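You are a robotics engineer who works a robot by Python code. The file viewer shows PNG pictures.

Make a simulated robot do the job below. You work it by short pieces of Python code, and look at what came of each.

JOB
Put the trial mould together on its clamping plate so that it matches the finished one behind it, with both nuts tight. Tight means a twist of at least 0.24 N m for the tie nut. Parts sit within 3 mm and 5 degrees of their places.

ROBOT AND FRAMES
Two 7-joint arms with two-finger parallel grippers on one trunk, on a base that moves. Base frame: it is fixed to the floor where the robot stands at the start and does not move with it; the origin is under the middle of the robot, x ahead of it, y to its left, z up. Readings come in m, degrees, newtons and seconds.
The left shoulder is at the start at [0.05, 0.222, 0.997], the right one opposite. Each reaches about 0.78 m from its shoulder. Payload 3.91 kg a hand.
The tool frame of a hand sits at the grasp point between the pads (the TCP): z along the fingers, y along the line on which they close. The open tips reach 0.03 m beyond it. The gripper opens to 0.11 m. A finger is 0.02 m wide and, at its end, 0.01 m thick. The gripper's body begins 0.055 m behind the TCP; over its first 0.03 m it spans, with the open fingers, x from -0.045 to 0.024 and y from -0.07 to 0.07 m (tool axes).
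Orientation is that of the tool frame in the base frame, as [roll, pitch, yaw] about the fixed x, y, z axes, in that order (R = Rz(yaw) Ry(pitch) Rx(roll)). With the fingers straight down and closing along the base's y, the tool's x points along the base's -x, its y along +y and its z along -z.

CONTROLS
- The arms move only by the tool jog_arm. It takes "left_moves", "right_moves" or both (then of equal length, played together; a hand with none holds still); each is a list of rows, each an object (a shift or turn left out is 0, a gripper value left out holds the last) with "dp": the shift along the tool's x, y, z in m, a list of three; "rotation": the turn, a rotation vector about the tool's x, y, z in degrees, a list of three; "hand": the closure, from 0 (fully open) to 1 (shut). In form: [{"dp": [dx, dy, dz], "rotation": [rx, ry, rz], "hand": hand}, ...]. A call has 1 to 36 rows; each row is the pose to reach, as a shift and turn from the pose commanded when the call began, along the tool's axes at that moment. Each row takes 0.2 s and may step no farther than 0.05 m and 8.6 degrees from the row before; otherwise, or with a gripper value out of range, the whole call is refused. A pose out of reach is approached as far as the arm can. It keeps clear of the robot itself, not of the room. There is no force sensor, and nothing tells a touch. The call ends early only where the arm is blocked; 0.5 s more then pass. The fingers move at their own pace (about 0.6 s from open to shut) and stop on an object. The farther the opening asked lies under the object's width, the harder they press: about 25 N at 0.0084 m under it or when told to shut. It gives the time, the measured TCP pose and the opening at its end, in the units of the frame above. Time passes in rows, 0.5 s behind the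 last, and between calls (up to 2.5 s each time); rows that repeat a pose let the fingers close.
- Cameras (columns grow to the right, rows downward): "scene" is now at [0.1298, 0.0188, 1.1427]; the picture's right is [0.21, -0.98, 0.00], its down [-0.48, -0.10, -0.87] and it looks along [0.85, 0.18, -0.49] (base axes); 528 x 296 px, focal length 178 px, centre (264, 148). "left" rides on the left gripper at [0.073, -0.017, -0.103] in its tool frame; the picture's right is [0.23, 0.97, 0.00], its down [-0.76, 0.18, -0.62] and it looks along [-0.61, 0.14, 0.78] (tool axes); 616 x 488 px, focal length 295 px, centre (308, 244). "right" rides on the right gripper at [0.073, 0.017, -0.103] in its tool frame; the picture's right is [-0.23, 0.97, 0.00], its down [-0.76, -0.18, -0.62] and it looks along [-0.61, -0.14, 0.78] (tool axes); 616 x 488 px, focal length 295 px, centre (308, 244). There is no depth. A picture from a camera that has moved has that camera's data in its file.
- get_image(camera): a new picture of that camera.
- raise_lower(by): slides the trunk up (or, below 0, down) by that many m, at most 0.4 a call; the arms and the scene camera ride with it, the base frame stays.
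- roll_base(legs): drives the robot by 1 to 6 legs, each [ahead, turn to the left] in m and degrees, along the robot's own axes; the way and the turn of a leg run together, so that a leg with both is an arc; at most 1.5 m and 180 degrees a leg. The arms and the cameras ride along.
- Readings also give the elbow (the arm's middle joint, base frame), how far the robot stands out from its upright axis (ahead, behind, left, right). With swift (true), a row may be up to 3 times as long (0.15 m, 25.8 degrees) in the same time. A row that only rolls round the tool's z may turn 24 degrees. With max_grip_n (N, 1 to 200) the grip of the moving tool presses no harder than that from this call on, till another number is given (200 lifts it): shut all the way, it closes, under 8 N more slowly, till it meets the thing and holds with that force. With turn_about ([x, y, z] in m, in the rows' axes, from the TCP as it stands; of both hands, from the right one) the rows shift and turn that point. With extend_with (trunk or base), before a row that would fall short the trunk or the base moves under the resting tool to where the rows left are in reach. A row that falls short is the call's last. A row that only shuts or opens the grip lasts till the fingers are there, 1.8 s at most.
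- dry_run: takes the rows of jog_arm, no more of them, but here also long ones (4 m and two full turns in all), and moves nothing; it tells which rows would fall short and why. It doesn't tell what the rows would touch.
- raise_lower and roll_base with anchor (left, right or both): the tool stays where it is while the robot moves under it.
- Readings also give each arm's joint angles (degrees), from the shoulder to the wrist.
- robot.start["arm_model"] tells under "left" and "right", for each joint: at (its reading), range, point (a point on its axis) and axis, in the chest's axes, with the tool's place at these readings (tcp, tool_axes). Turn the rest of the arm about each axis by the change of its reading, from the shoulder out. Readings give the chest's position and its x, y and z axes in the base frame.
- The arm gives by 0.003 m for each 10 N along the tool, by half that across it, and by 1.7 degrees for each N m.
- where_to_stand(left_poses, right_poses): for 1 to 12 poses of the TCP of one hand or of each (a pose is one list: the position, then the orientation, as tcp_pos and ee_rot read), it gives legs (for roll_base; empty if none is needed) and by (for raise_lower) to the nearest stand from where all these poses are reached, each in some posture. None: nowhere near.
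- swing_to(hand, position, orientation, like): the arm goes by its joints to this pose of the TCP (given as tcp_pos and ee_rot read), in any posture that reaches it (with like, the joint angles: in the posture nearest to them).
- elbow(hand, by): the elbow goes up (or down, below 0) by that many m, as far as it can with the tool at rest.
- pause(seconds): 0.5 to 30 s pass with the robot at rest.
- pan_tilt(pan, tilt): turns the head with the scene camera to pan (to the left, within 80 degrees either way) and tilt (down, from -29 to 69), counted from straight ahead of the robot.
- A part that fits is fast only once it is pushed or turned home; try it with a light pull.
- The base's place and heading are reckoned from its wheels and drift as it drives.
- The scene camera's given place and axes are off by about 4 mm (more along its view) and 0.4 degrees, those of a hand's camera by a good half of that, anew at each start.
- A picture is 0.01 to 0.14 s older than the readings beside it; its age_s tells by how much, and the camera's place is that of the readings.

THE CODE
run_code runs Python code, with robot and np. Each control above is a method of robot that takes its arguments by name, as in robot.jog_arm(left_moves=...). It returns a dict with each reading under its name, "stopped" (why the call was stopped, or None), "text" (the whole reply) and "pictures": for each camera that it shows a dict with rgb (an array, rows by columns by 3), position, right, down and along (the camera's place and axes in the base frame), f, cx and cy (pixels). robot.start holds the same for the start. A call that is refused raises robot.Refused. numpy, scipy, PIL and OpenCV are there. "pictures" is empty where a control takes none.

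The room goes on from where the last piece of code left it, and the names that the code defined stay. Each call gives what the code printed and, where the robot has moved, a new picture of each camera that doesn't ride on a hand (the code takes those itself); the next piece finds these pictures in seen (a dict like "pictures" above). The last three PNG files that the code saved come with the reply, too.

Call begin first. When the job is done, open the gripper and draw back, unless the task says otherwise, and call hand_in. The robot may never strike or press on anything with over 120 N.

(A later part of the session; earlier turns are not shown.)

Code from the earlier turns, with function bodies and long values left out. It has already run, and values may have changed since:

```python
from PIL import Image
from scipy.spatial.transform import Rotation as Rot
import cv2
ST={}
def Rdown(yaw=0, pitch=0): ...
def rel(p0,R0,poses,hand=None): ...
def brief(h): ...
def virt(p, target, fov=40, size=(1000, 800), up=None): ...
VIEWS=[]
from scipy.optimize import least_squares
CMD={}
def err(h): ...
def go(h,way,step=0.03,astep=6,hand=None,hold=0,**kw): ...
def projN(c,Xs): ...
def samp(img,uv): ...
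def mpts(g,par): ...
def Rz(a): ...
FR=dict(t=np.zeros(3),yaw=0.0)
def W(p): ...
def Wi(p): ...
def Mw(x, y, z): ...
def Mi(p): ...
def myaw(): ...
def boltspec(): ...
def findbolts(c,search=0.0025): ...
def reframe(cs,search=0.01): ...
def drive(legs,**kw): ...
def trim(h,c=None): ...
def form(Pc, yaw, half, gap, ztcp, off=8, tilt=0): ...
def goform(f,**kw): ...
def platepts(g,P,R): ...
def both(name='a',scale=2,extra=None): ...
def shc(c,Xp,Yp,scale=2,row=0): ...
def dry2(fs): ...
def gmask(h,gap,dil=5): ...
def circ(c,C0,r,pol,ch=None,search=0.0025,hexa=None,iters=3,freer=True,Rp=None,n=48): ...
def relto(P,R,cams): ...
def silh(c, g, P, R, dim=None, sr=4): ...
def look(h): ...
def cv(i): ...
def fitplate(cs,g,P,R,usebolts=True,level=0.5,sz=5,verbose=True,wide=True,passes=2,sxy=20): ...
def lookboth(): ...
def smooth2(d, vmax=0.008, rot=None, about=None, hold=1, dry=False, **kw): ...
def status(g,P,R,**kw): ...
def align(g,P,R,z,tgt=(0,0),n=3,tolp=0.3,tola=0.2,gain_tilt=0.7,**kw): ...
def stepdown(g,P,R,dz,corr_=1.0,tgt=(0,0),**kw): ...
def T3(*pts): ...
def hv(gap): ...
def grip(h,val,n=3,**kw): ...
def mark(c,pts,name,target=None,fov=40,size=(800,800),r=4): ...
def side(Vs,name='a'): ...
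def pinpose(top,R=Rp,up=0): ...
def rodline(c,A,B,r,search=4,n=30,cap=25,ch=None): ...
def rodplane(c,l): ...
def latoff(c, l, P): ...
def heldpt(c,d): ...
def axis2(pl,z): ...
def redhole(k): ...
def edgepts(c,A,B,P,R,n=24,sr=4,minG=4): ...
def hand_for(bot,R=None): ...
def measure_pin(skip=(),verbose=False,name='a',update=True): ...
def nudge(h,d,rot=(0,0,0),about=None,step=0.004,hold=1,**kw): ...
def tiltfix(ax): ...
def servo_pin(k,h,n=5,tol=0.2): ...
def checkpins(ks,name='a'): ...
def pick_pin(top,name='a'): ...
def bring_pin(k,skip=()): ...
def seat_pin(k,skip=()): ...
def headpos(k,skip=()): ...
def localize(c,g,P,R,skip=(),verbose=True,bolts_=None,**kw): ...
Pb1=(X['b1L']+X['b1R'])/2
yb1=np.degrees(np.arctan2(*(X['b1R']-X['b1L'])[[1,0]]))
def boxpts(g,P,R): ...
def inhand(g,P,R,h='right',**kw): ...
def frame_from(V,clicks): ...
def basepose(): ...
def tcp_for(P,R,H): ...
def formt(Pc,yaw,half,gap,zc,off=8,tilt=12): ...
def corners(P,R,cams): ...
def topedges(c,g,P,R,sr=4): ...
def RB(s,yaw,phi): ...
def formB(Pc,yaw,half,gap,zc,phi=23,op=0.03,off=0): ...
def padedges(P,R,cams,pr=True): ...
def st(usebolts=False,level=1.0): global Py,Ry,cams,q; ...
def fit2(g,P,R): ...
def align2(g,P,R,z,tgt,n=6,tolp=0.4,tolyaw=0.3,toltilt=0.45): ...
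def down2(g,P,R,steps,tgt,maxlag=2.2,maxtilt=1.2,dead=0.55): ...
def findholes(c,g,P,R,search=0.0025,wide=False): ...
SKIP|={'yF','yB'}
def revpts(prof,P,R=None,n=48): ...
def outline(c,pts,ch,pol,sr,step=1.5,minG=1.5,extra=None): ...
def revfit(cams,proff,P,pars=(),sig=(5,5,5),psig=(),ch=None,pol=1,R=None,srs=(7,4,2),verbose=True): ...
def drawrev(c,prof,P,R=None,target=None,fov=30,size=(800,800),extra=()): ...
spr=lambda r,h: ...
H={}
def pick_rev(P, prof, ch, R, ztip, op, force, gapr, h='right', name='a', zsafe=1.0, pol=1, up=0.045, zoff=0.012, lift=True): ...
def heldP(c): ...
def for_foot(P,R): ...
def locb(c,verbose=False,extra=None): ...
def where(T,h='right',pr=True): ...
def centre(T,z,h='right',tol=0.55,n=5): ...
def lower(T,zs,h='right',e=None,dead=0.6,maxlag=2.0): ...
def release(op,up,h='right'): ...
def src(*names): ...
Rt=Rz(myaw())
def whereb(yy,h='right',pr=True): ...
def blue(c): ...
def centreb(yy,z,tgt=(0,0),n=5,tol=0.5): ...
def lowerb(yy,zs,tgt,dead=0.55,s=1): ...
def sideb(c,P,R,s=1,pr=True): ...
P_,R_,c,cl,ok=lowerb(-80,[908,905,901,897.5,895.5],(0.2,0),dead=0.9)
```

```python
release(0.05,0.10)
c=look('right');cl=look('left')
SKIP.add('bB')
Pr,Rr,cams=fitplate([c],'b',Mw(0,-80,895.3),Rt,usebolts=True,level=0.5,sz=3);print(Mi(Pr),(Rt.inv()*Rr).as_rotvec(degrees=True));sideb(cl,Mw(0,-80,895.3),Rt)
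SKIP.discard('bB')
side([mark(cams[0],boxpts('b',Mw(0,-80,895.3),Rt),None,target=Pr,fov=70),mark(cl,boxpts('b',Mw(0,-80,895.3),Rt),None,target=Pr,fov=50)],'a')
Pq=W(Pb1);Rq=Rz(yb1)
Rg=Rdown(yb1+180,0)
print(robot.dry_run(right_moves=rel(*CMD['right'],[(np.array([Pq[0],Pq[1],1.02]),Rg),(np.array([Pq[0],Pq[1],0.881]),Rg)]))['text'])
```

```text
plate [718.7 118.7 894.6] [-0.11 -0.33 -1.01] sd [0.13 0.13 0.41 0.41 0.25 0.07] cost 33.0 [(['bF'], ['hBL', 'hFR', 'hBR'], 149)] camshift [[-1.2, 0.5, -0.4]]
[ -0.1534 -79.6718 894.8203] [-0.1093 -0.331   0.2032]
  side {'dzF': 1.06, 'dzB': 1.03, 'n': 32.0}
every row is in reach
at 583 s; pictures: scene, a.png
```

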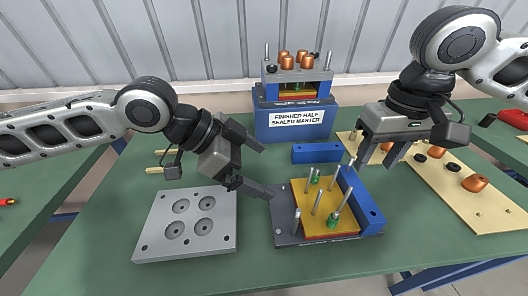

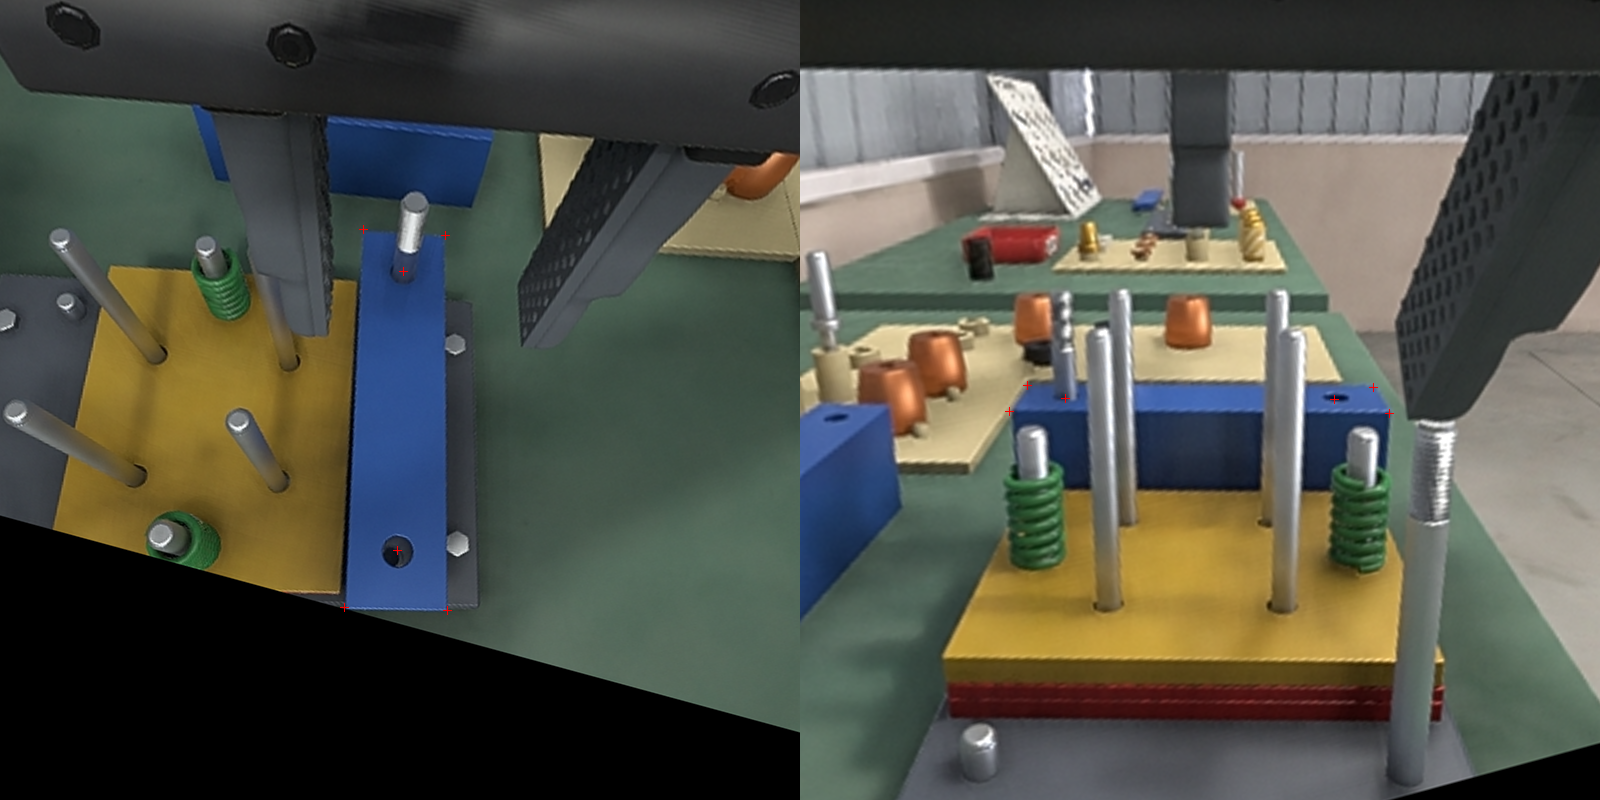

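```python
Rq=Rz(yb1+180+FR['yaw']);Rg=Rdown(yb1+180,0)
go('right',[([0.80,0.125,1.03],Rdown(40,0)),([Pq[0]-0.005,Pq[1]-0.012,1.01],Rg)],hand=hv(0.06),hold=1);trim('right')
go('right',[([Pq[0],Pq[1]-0.012,0.95],Rg)],step=0.015,hold=1)
c=look('right')
Pq,Rq,cams=fitplate([c],'b',Pq,Rq,usebolts=False,level=0.01,sz=0.3)
cl=look('left')
side([mark(cams[0],boxpts('b',Pq,Rq),None,target=Pq,fov=80),virt(cl,Pq+[0,0,0.05],80,(800,800))],'a');brief('right')
```

```text
plate [894.8 144.2 875. ] [ 0.   -0.   86.31] sd [0.72 0.72 0.28 0.01 0.01 0.07] cost 2.7 [(['bF', 'bB'], [], 120)] camshift [[-0.0, 0.0, 0.1]]
right t 587.4 [0.8926, 0.1334, 0.9505] [-179.7, 0.0, -93.9] gap 0.0601 q [86.8, 48.0, -79.3, 88.9, 87.5, -98.1, -43.3] el [0.6685, -0.0472, 1.0993]
at 587 s; pictures: scene, a.png
```

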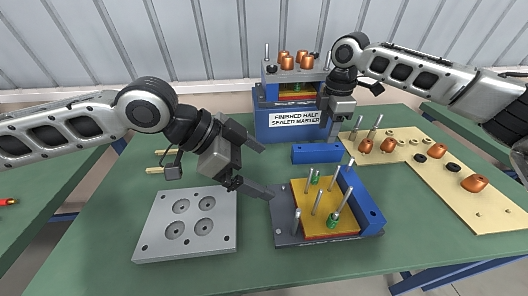

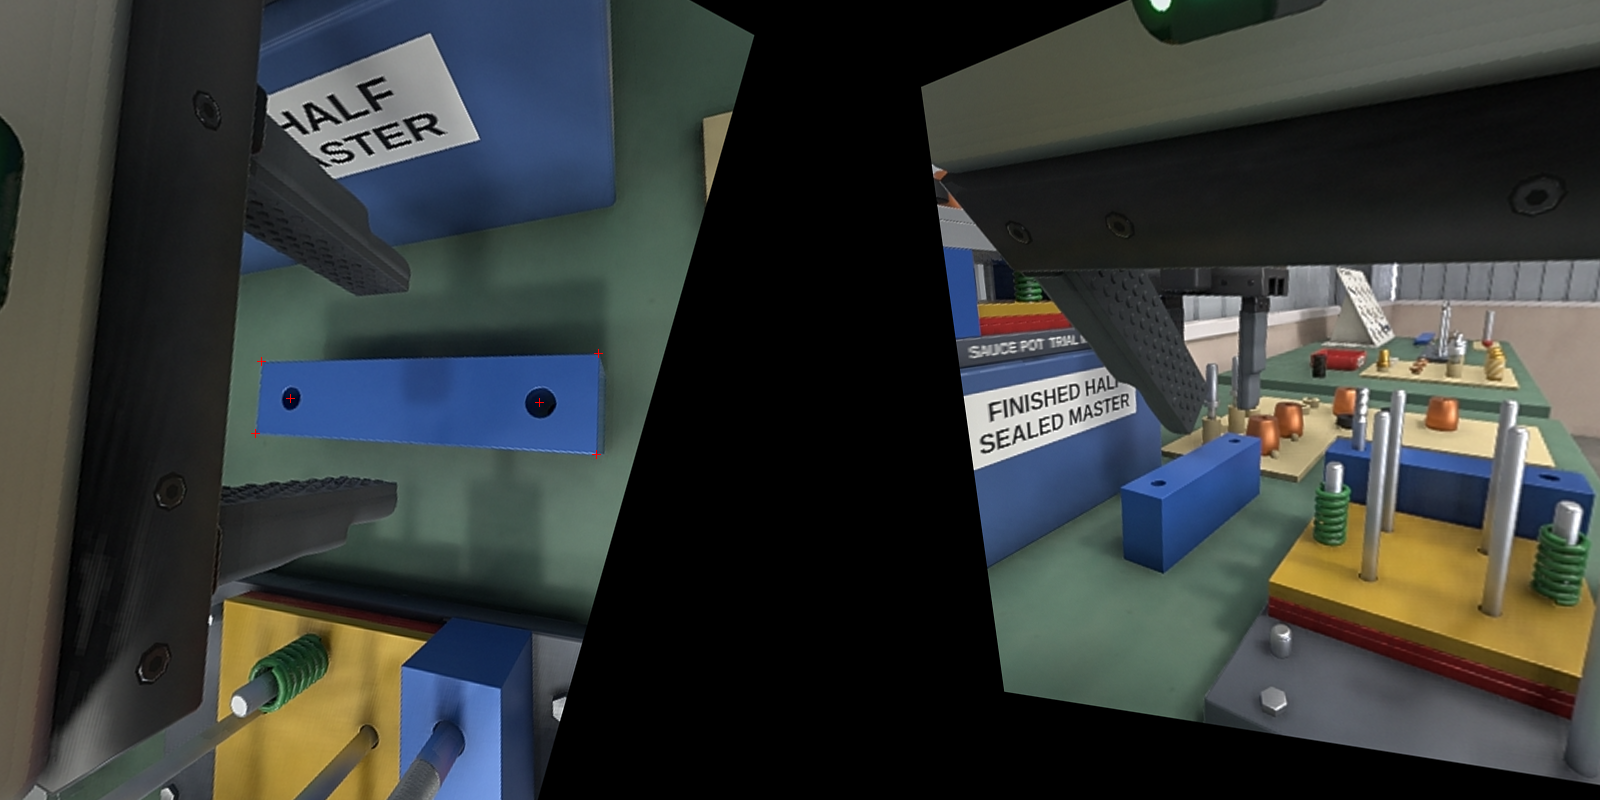

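```python
OBS2=(W([0.757,0.47,1.0]),Rdown(-90,45))
go('left',[OBS2],hold=1);trim('left');brief('left')
yq=Rq.as_euler('xyz',degrees=True)[2]
R=Rdown(yq,0)
tgt=np.array([Pq[0],Pq[1],Pq[2]-0.024+0.0295])
trim('right',c)
go('right',[(tgt+[0,0,0.04],R),(tgt,R)],step=0.012,hand=hv(0.052),hold=1)
for i in range(3):
    Pq,Rq,c=inhand('b',Pq,Rq,usebolts=False,level=0.01,sz=0.3)
    d=np.array([Pq[0],Pq[1],Pq[2]-0.024+0.0295])-c['tcp'];rv=(Rq*Rdown(0,0)*c['R'].inv()).as_rotvec(degrees=True);print(d*1000,rv)
    if np.abs(d).max()<0.0009 and np.abs(rv).max()<0.3 or i==2: break
    nudge('right',d*0.8,rot=rv*(np.abs(rv)>0.25))
mark(c,boxpts('b',Pq,Rq),'a',target=Pq,fov=80)
```

```text
left t 588.9 [0.7422, 0.4678, 1.002] [179.5, 44.9, 89.7] gap 0.1098 q [83.4, 58.1, -75.2, 123.3, 113.9, -59.9, -31.5] el [0.5934, 0.8468, 1.0871]
plate [893.9 145.1 874.9] [ 0.   -0.   86.35] sd [0.71 0.71 0.3  0.01 0.01 0.07] cost 10.0 [(['bF'], [], 72)] camshift [[0.0, -0.0, 0.9]]
   tcp in part frame [ 0.9 -1.9  4.5] err [ 0.4  1.6 -1.6] [-0.01 -0.2  -0.21] gap 0.0518
[-1.9987 -0.7948  0.993 ] [0.0257 0.3349 0.1785]
plate [895.  144.6 874.8] [ 0.   -0.   86.33] sd [0.71 0.71 0.31 0.01 0.01 0.07] cost 11.8 [(['bF'], [], 80)] camshift [[-0.0, 0.0, 1.0]]
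   tcp in part frame [-0.2 -0.4  6.1] err [ 1.3  2.5 -1.7] [ 0.11 -0.14 -0.21] gap 0.0518
[-0.3627  0.2612 -0.6035] [-0.0642 -0.197   0.2731]
at 591 s; pictures: scene, a.png
```

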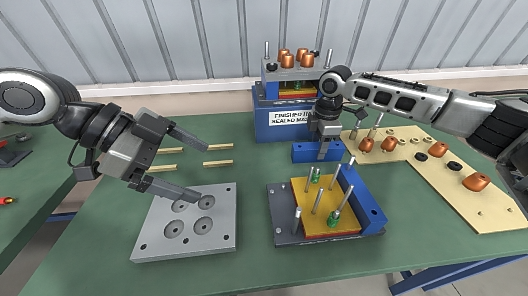

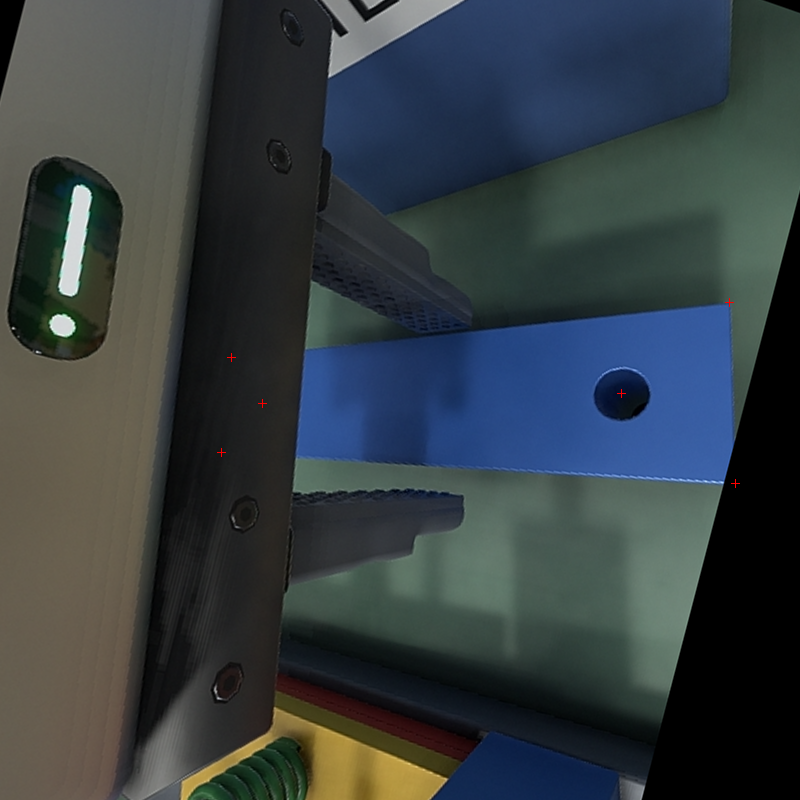

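```python
grip('right',1.0,n=4,max_grip_n=200)
Pq,Rq,c=inhand('b',Pq,Rq,usebolts=False,level=0.01,sz=0.3)
H.update(P=c['R'].inv().apply(Pq-c['tcp']),R=c['R'].inv()*Rq);H0=dict(H);print(H['P']*1000,(H['R']*Rdown(0,0)).as_rotvec(degrees=True))
assert 0.034<ST['right_finger_gap']<0.038
nudge('right',[0,0,0.015],step=0.005,hold=0)
nudge('right',[0,0,0.14],step=0.02,hold=0)
way=[tcp_for([0.85,0.17,1.03],Rq,H),tcp_for([0.78,0.235,1.03],Rz(42),H),tcp_for(Mw(0,80,1025),Rt,H)]
print(robot.dry_run(right_moves=rel(*CMD['right'],way+[tcp_for(Mw(0,80,895),Rt,H)]))['text'])
go('right',way,step=0.02,hold=1);trim('right')
P_,R_,m,e,hb,c=whereb(80)
P2,R2,cams=fitplate([c],'b',P_,R_,usebolts=False,level=0.5,sz=0.5);print(Mi(P2),Mi(P_))
cl=look('left');sideb(cl,P_,R_)
side([mark(c,boxpts('b',P_,R_),None,target=P_,fov=80),mark(cl,boxpts('b',P_,R_)+boxpts('b',P_-[0,0,0.056],R_)+[Mw(-58,80,941.3)],None,target=P_-[0,0,0.07],fov=70)],'a');brief('right')
```

```text
plate [894.6 144.4 874.8] [ 0.    0.   86.58] sd [0.71 0.71 0.28 0.01 0.01 0.09] cost 12.9 [(['bF'], [], 60)] camshift [[0.0, 0.0, 0.0]]
   tcp in part frame [-0.3 -0.1  6. ] err [ 1.4  2.5 -1.8] [-0.09 -0.13  0.09] gap 0.036
[-0.2965  0.143   6.0259] [0.0307 0.0048 0.0193]
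every row is in reach
top [   0.19   -1.18 1025.38] rot [0.34 0.   0.07] F [  0.2  -0.9 969.4] B [  0.2  -0.8 969.4] bolts 2 err [ 0.2  0.3 -0.2]
plate [ 722.5  277.1 1025.1] [ 0.05  0.   -1.11] sd [0.71 0.72 0.42 0.46 0.33 0.11] cost 1.1 [(['bF'], [], 60)] camshift [[-0.0, 0.0, 0.0]]
[   0.2644   78.8047 1025.3666] [   0.1911   78.8192 1025.3831]
  side {'dxB': -1.3}
right t 600.1 [0.7227, 0.278, 1.0313] [179.7, -0.1, 178.8] gap 0.036 q [107.6, 38.5, -84.8, 121.3, 110.3, -96.0, 88.1] el [0.6884, -0.0103, 1.1855]
at 600 s; pictures: scene, a.png
```

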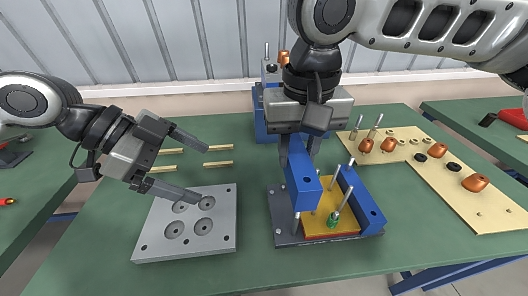

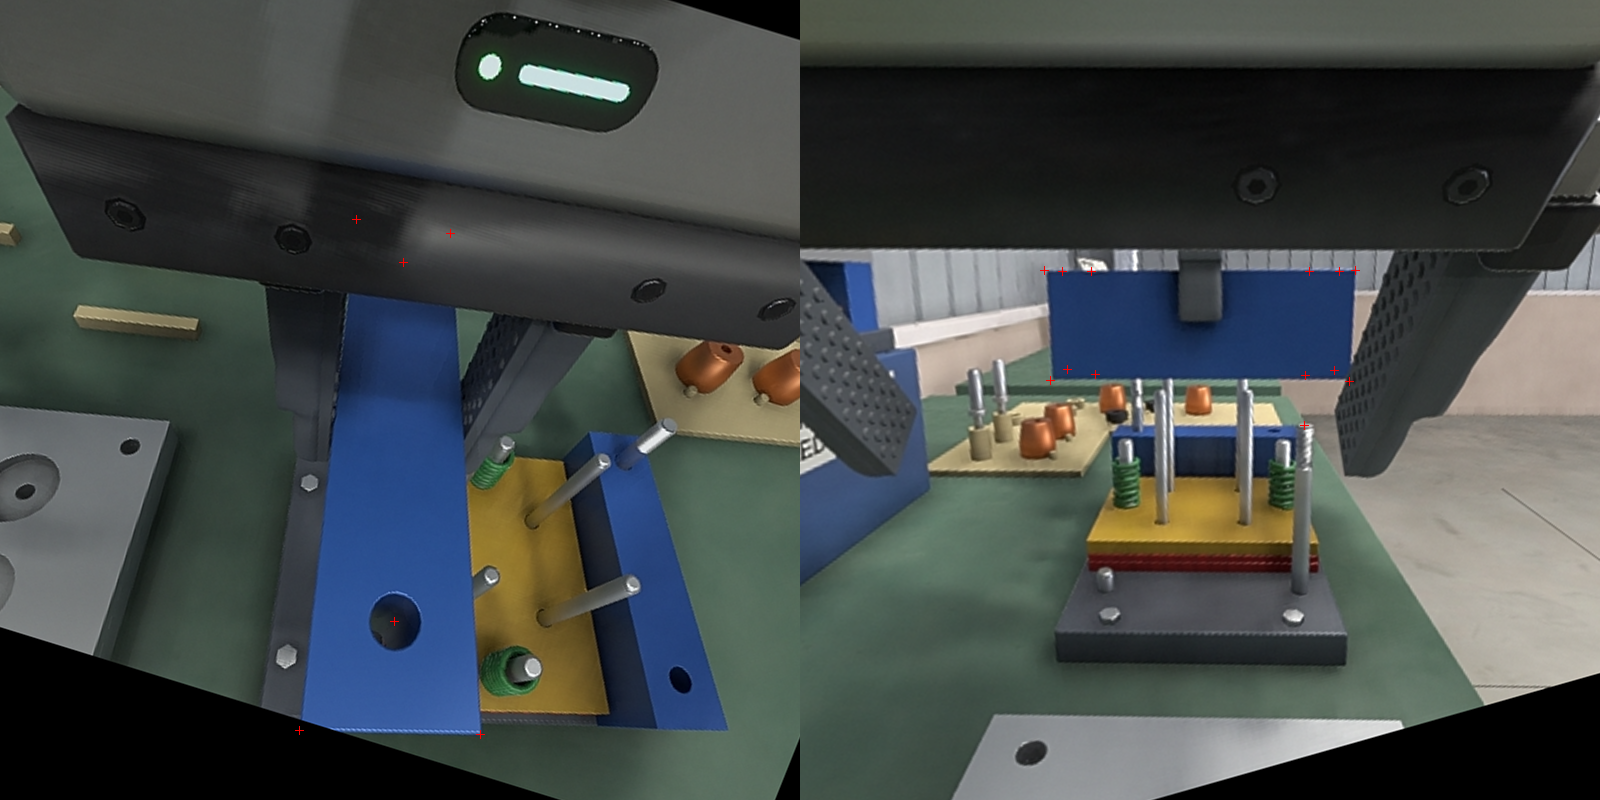

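```python
nudge('right',[0,0,-0.015],step=0.008,hold=0)
P_,R_,m,e,hb,c=centreb(80,1001.5)
cl=look('left');sideb(cl,P_,R_)
l=rodline(cl,Mw(-58,80,850),Mw(-58,80,918),0.005);print(l['off'],l['score'],latoff(cl,l,Mw(-58,80,918))*1000,latoff(cl,l,Mw(-58,80,850))*1000)
side([mark(cl,boxpts('b',P_-[0,0,0.056],R_)+[Mw(-58,80,941.3)],None,target=Mw(-58,80,941.3),fov=20),mark(cl,boxpts('b',P_,R_)+boxpts('b',P_-[0,0,0.056],R_)+[Mw(-58,80,941.3)],None,target=P_-[0,0,0.05],fov=60)],'a')
```

```text
top [   1.79   -1.24 1010.03] rot [0.35 0.15 0.11] F [  1.6  -1.  954.2] B [  1.6  -0.8 953.9] bolts 2 err [-0.3 -0.5 -0.7]
top [  -0.28    0.92 1002.08] rot [-0.11  0.14  0.08] F [ -0.4   0.7 946.2] B [ -0.4   0.9 945.9] bolts 2 err [1.1 0.8 0.5]
top [  -1.08    0.05 1001.07] rot [-0.18  0.12  0.02] F [ -1.2  -0.2 945.2] B [ -1.2  -0.1 945. ] bolts 1 err [ 0.1  0.6 -0.9]
top [   0.19    0.36 1001.92] rot [-0.17  0.22  0.08] F [ -0.    0.1 946.1] B [ -0.    0.3 945.7] bolts 2 err [ 0.6  0.4 -0.3]
  side {'dzF': -0.21, 'dzB': -1.11, 'n': 40.0, 'dxB': -1.48}
(np.float64(0.85), np.float64(0.5)) 7.32 [-0.4854  0.0907  0.    ] [-0.848   0.1584  0.    ]
at 603 s; pictures: scene, a.png
```

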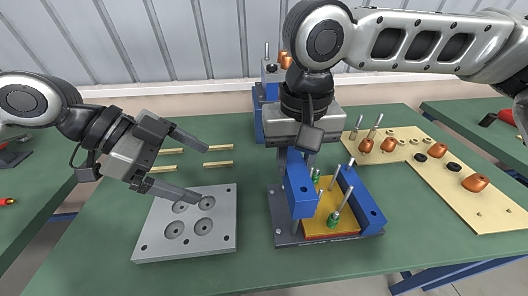

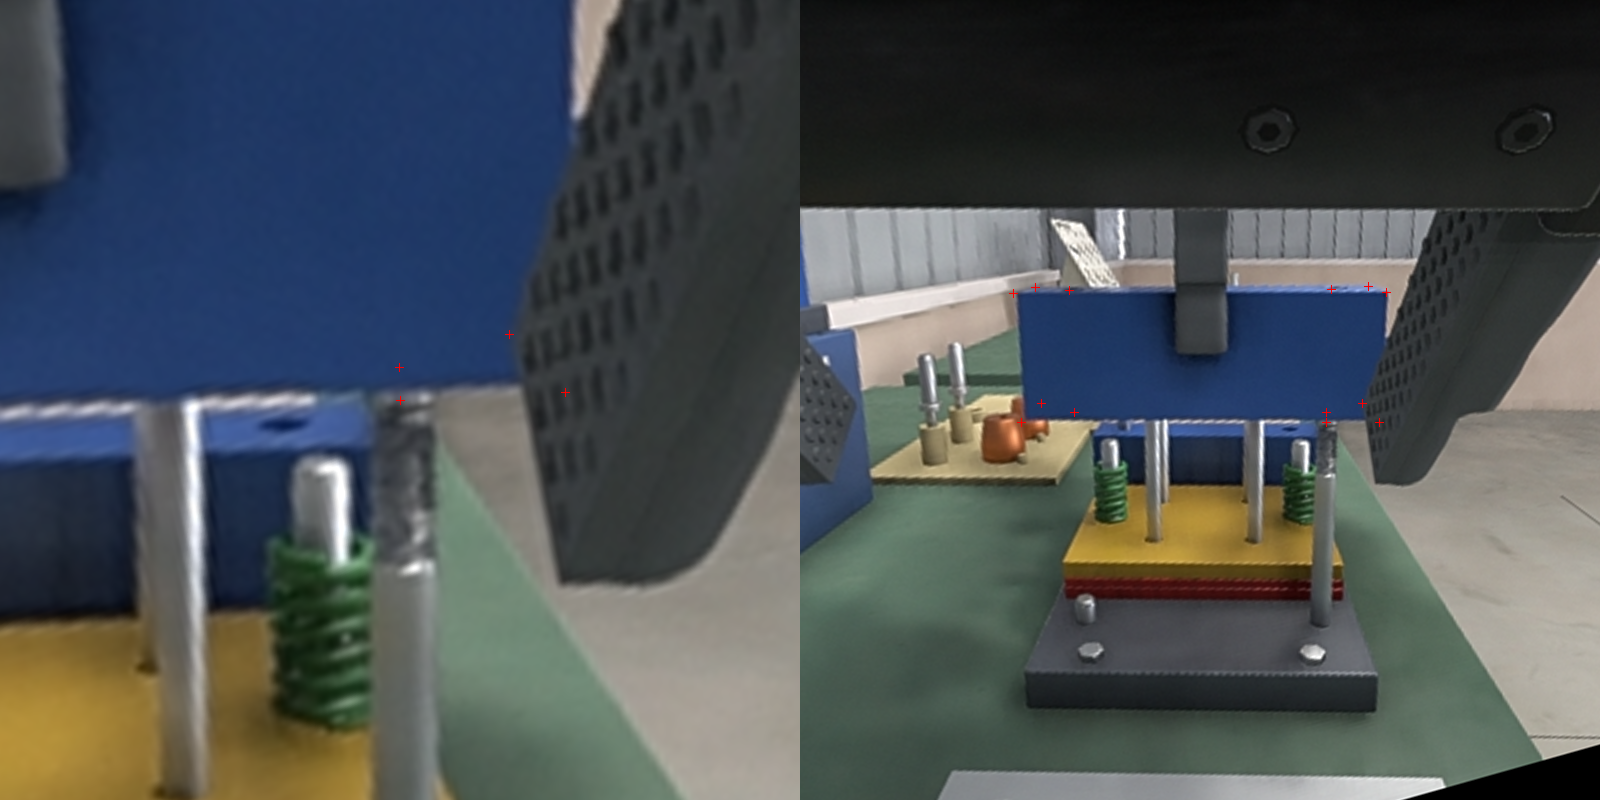

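```python
P_,R_,c,cl,ok=lowerb(80,[998,995,992,988,982,974,964,952,938,924,912],(0.1,0),dead=0.7)
side([mark(c,boxpts('b',P_,R_),None,target=P_,fov=80),mark(cl,boxpts('b',P_,R_)+boxpts('b',P_-[0,0,0.056],R_)+[Mw(-58,80,941.3)],None,target=P_-[0,0,0.02],fov=55)],'a');print(ok)
```

```text
top [  0.01   0.34 998.7 ] rot [-0.16  0.12  0.15] F [ -0.1   0.  942.8] B [ -0.1   0.3 942.6] bolts 1 err [-0.8  1.  -0.7]
  side {'dzF': -0.54, 'dzB': -1.34, 'n': 40.0, 'dxB': -1.38}
top [ -0.14   0.22 995.21] rot [-0.17  0.23  0.19] F [ -0.4  -0.1 939.4] B [ -0.4   0.2 939. ] bolts 1 err [-0.4  0.4  0.9]
  side {'dzF': -1.73, 'dzB': -2.05, 'n': 40.0, 'dxB': -1.29}
top [ -0.61  -0.06 992.22] rot [-0.09  0.16  0.1 ] F [ -0.8  -0.2 936.4] B [ -0.8  -0.  936.1] bolts 1 err [-0.4 -1.7 -0.4]
  side {'dzF': -1.61, 'dzB': -2.11, 'n': 41.0, 'dxB': -1.13}
top [ -0.     0.2  987.71] rot [-0.21  0.09  0.14] F [ -0.1  -0.1 931.8] B [ -0.1   0.1 931.6] bolts 1 err [ 0.   0.8 -0.6]
  side {'dzF': -1.2, 'dzB': -1.82, 'n': 38.0, 'dxB': -1.24}
top [  0.15  -0.31 982.43] rot [-0.07  0.17  0.25] F [ -0.   -0.6 926.6] B [ -0.   -0.1 926.3] bolts 1 err [-0.9  0.1  0.3]
  side {'dzF': -0.62, 'dzB': -1.9, 'n': 40.0, 'dxB': -1.35}
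top [  0.62   0.78 973.27] rot [-0.13  0.15  0.13] F [  0.5   0.5 917.4] B [  0.5   0.8 917.1] bolts 1 err [1.  0.5 0.3]
  side {'dzF': 0.19, 'dzB': 0.05, 'n': 39.0, 'dxB': -1.38}
top [  1.77   0.72 970.23] rot [-0.03  0.14 -0.05] F [  1.6   0.7 914.4] B [  1.6   0.6 914.1] bolts 1 err [1.6 2.1 7.1]
  side {'dzF': 0.87, 'dzB': -2.35, 'n': 25.0, 'dxB': -1.84}
HANG
False
at 609 s; pictures: scene, a.png
```

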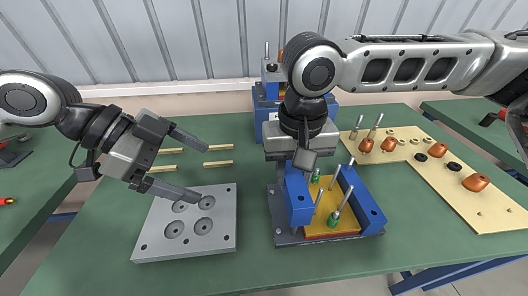

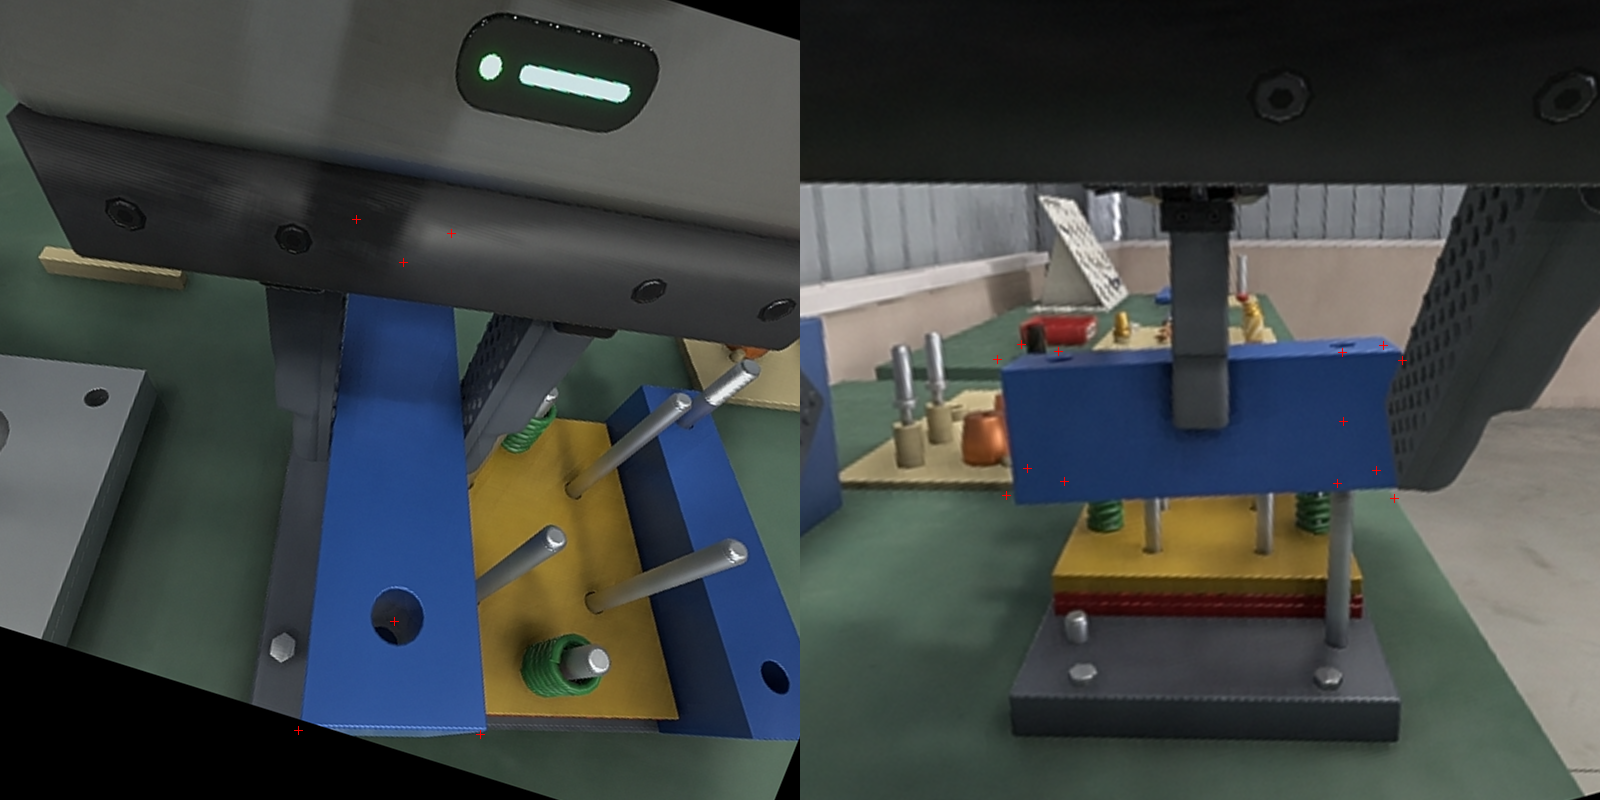

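```python
nudge('right',[0,0,0.007],step=0.003,tol=0.012)
P_,R_,m,e,hb,c=whereb(80)
cl=look('left')
R1=Rot.from_rotvec(np.radians([0,2.8,0]))*R_
P2,R2,cams=fitplate([c,cl],'b',P_,R1,usebolts=True,level=3,sz=1.5);print(Mi(P2),(Rt.inv()*R2).as_rotvec(degrees=True))
sideb(cams[1],P2,R2)
side([mark(cams[0],boxpts('b',P2,R2),None,target=P_,fov=80),mark(cams[1],boxpts('b',P2,R2)+boxpts('b',P2+R2.apply([0,0,-0.056]),R2)+[Mw(-58,80,941.3)],None,target=P_-[0,0,0.02],fov=55)],'a')
```

```text
top [  1.55   0.6  969.84] rot [-0.13 -0.25 -0.  ] F [  1.8   0.5 913.6] B [  1.8   0.5 914.1] bolts 1 err [ 1.8  0.5 -0.2]
plate [724.7 279.2 966.1] [-1.68  0.9  -0.83] sd [0.19 0.26 0.36 0.58 0.13 0.14] cost 324.1 [(['bF'], ['hFL'], 46), ([], ['hFL', 'hBL'], 92)] camshift [[0.1, 0.3, -4.1], [0.1, 0.6, 0.0]]
[  2.4248  80.9716 966.3363] [-1.6871  0.8975  0.3998]
  side {'dzF': 2.03, 'dzB': 0.52, 'n': 40.0, 'dxB': -1.89}
at 610 s; pictures: scene, a.png
```

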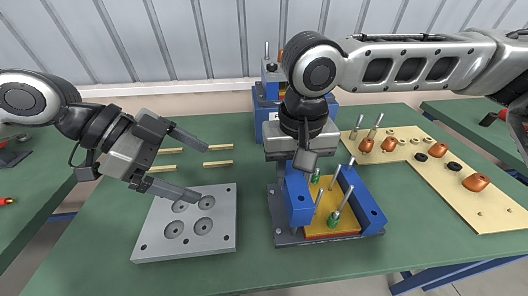

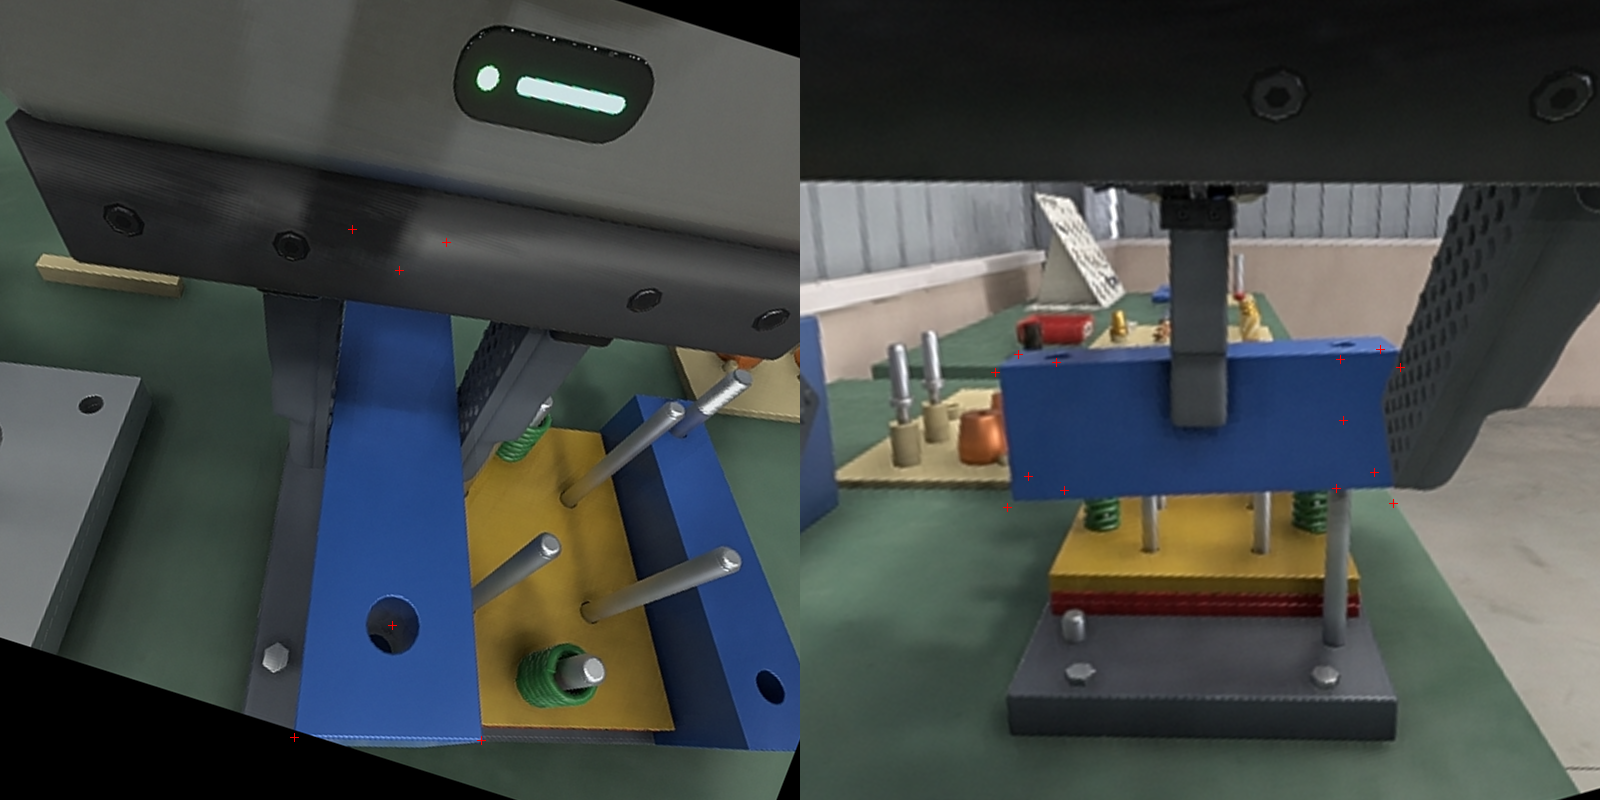

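```python
def faceim(c,yy,x0=-100,x1=100,z0=830,z1=1030,res=0.2):
    xs=np.arange(x1,x0,-res);zs=np.arange(z1,z0,-res);XX,ZZ=np.meshgrid(xs,zs)
    Q=Mw(0,yy,0)+Rz(myaw()).apply(np.c_[XX.ravel(),0*XX.ravel(),ZZ.ravel()]/1000)
    uv=projN(c,Q).reshape(*XX.shape,2)
    return cv2.remap(c['rgb'],(uv[...,0]-0.5).astype('f4'),(uv[...,1]-0.5).astype('f4'),cv2.INTER_CUBIC),xs,zs
def facefit(c,yy,ztop):
    im,xs,zs=faceim(c,yy);b=blue(dict(rgb=im))>0.22
    out=[]
    for x in np.arange(-40,70,2.):
        j=np.argmin(abs(xs-x));i=np.argmin(abs(zs-(ztop-40)));col=b[i:,j]
        if col[0]: out.append((x,zs[i+np.argmin(col)]))
    o=np.array(out);r=least_squares(lambda k:k[0]+k[1]*o[:,0]-o[:,1],[np.median(o[:,1]),0],loss='cauchy',f_scale=0.3).x
    e=[]
    for z in np.arange(ztop-50,ztop-8,2.):
        i=np.argmin(abs(zs-z));j=np.argmin(abs(xs-65));row=b[i,:j][::-1]
        if row[0]: e.append((z,xs[j-np.argmin(row)]))
    e=np.array(e);q=least_squares(lambda k:k[0]+k[1]*(e[:,0]-r[0])-e[:,1],[np.median(e[:,1]),0],loss='cauchy',f_scale=0.3).x
    print('bottom z at 0: %.2f, at -58: %.2f, pitch %.2f deg; rear end x at bottom %.2f, lean %.2f'%(r[0],r[0]-58*r[1],-np.degrees(r[1]),q[0],np.degrees(q[1])))
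    return im,r,q
im,r,q=facefit(cl,98,970);Image.fromarray(im).save('a.png')
im2,_,_=faceim(cl,80);Image.fromarray(im2).save('b.png')
```

```text
bottom z at 0: 916.36, at -58: 919.44, pitch 3.05 deg; rear end x at bottom 75.78, lean 2.44
at 610 s; pictures: a.png, b.png
```

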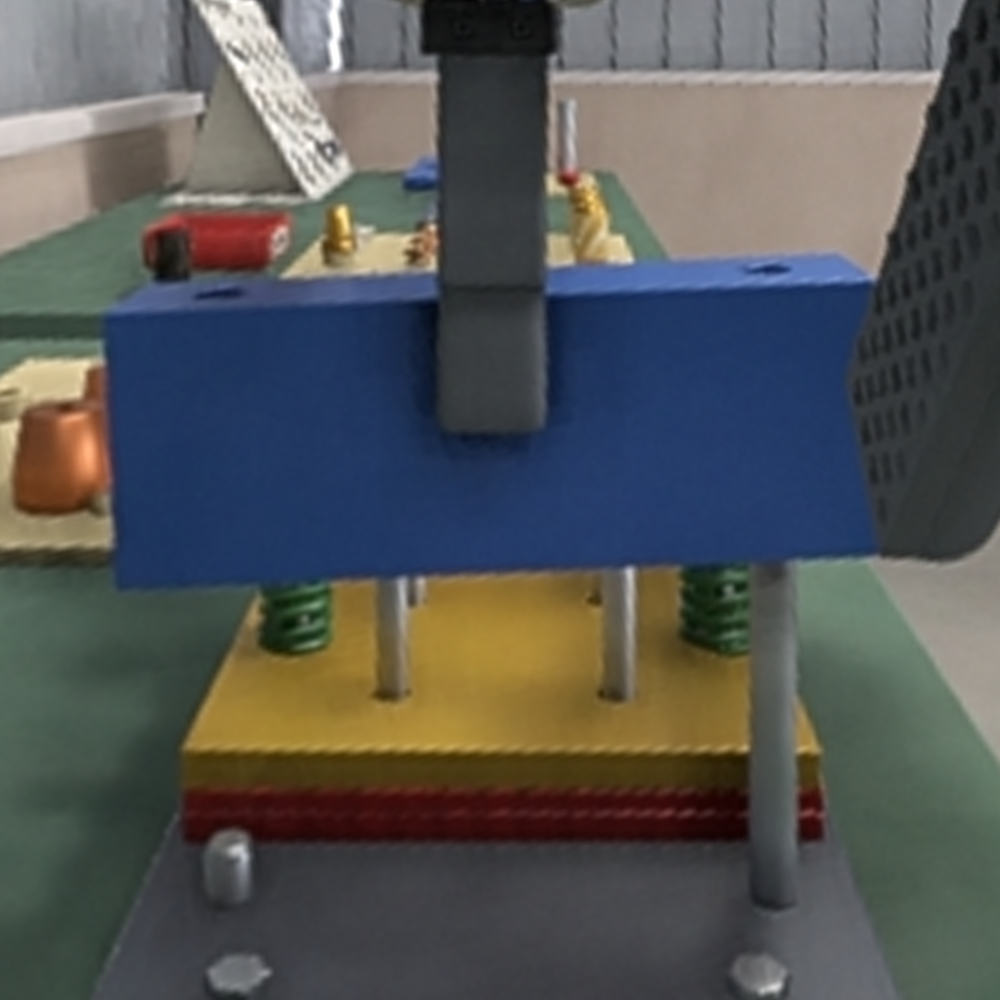

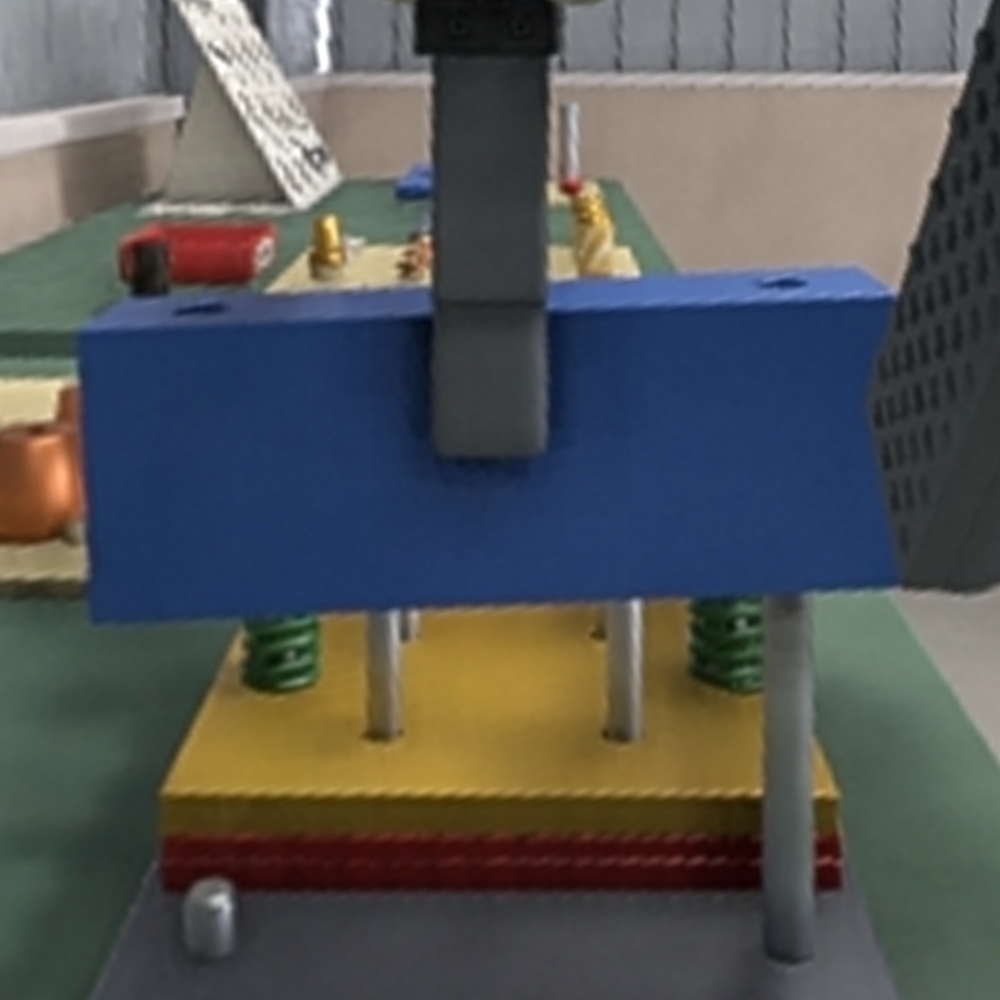

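```python
piv=Mw(-58,80,930)
nudge('right',[0,0,0],rot=Rt.apply([0,-1.4,0]),about=piv,tol=0.012)
nudge('right',[0,0,0.001],rot=Rt.apply([0,-1.4,0]),about=piv,tol=0.012)
nudge('right',[0,0,0.003],tol=0.012)
P_,R_,m,e,hb,c=whereb(80)
cl=look('left');im,r,q=facefit(cl,98,m[2]);Image.fromarray(im).save('a.png')
print(err('right'))
```

```text
top [ -1.27  -0.66 976.77] rot [ 0.19 -2.73 -0.14] F [  1.5  -0.3 918.1] B [  1.3  -0.6 923.6] bolts 1 err [ 1.5 -0.7  0.1]
bottom z at 0: 922.84, at -58: 922.57, pitch -0.27 deg; rear end x at bottom 74.94, lean 0.78
(array([ 1.5, -0.7,  0.1]), array([ 0.1 ,  0.01, -0.28]))
at 611 s; pictures: scene, a.png
```

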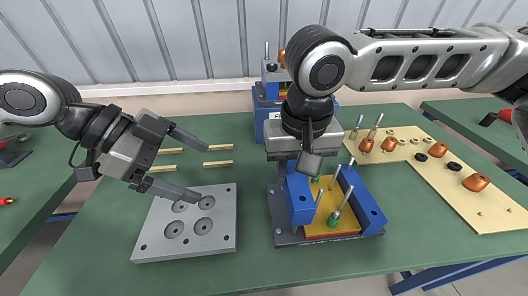

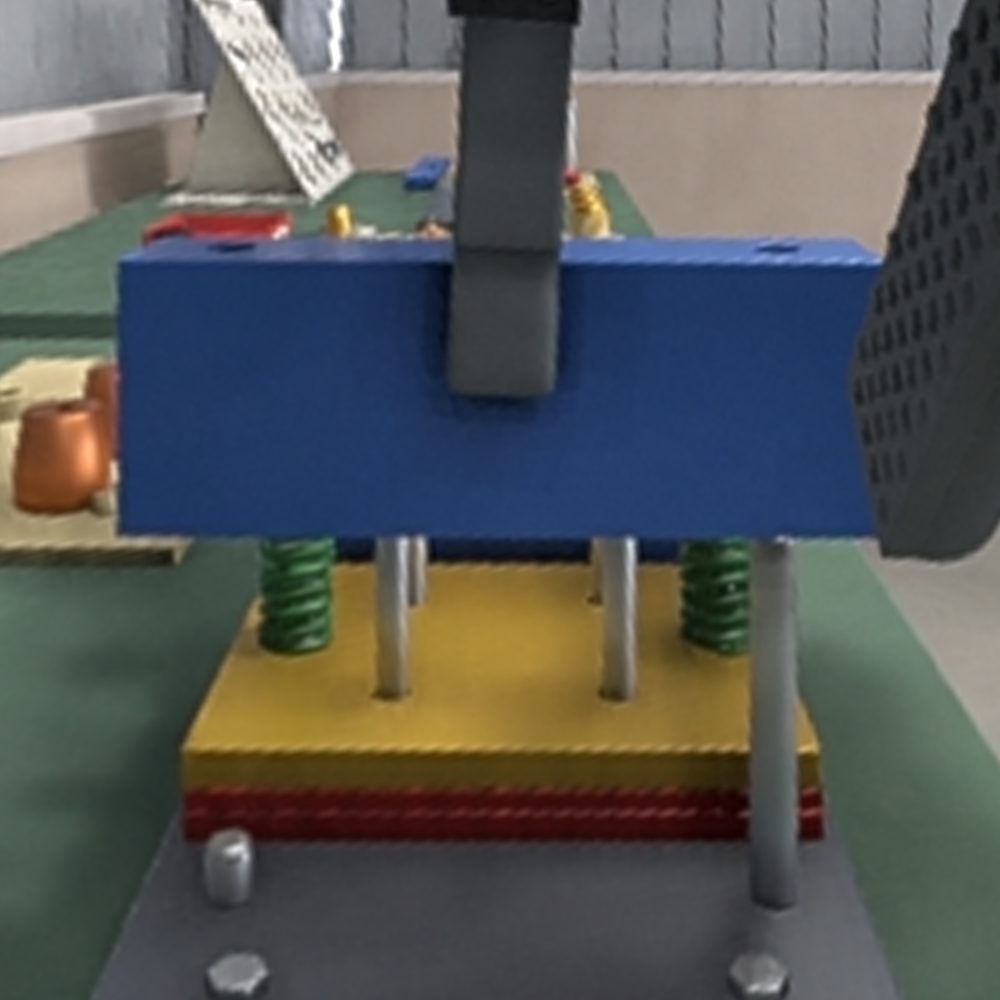

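```python
Pg=P_+[0.0005,0,0.001]
for lv,pit in((0.05,-0.35),):
    Rg=Rt*Rot.from_euler('xyz',[e[0],pit,e[2]],degrees=True)
    P2,R2,cams=fitplate([c],'b',Pg,Rg,usebolts=True,level=0.3,sz=3);print(Mi(P2),(Rt.inv()*R2).as_rotvec(degrees=True))
sideb(cl,P2,R2)
cc=cams[0];Hn=dict(P=cc['R'].inv().apply(P2-cc['tcp']),R=cc['R'].inv()*R2);print(Hn['P']*1000,(Hn['R']*Rdown(0,0)).as_rotvec(degrees=True))
side([mark(cams[0],boxpts('b',P2,R2),None,target=P2+[-0.04,0,0],fov=60),mark(cl,boxpts('b',P2,R2)+boxpts('b',P2+R2.apply([0,0,-0.056]),R2)+[Mw(-58,80,941.3)],None,target=P_-[0,0,0.02],fov=55)],'a')
```

```text
plate [721.6 277.6 976.5] [ 0.02 -0.05 -1.21] sd [0.2  0.21 0.75 0.29 0.28 0.12] cost 2.3 [(['bF'], ['hFL'], 32)] camshift [[-0.0, 0.0, 0.1]]
[ -0.647   79.3421 976.7428] [ 0.0244 -0.0528  0.0121]
  side {'dzF': -0.57, 'dzB': -0.37, 'n': 40.0, 'dxB': -0.91}
[-0.9182  0.1455  6.1402] [ 0.1974  2.6815 -0.1282]
at 611 s; pictures: a.png
```

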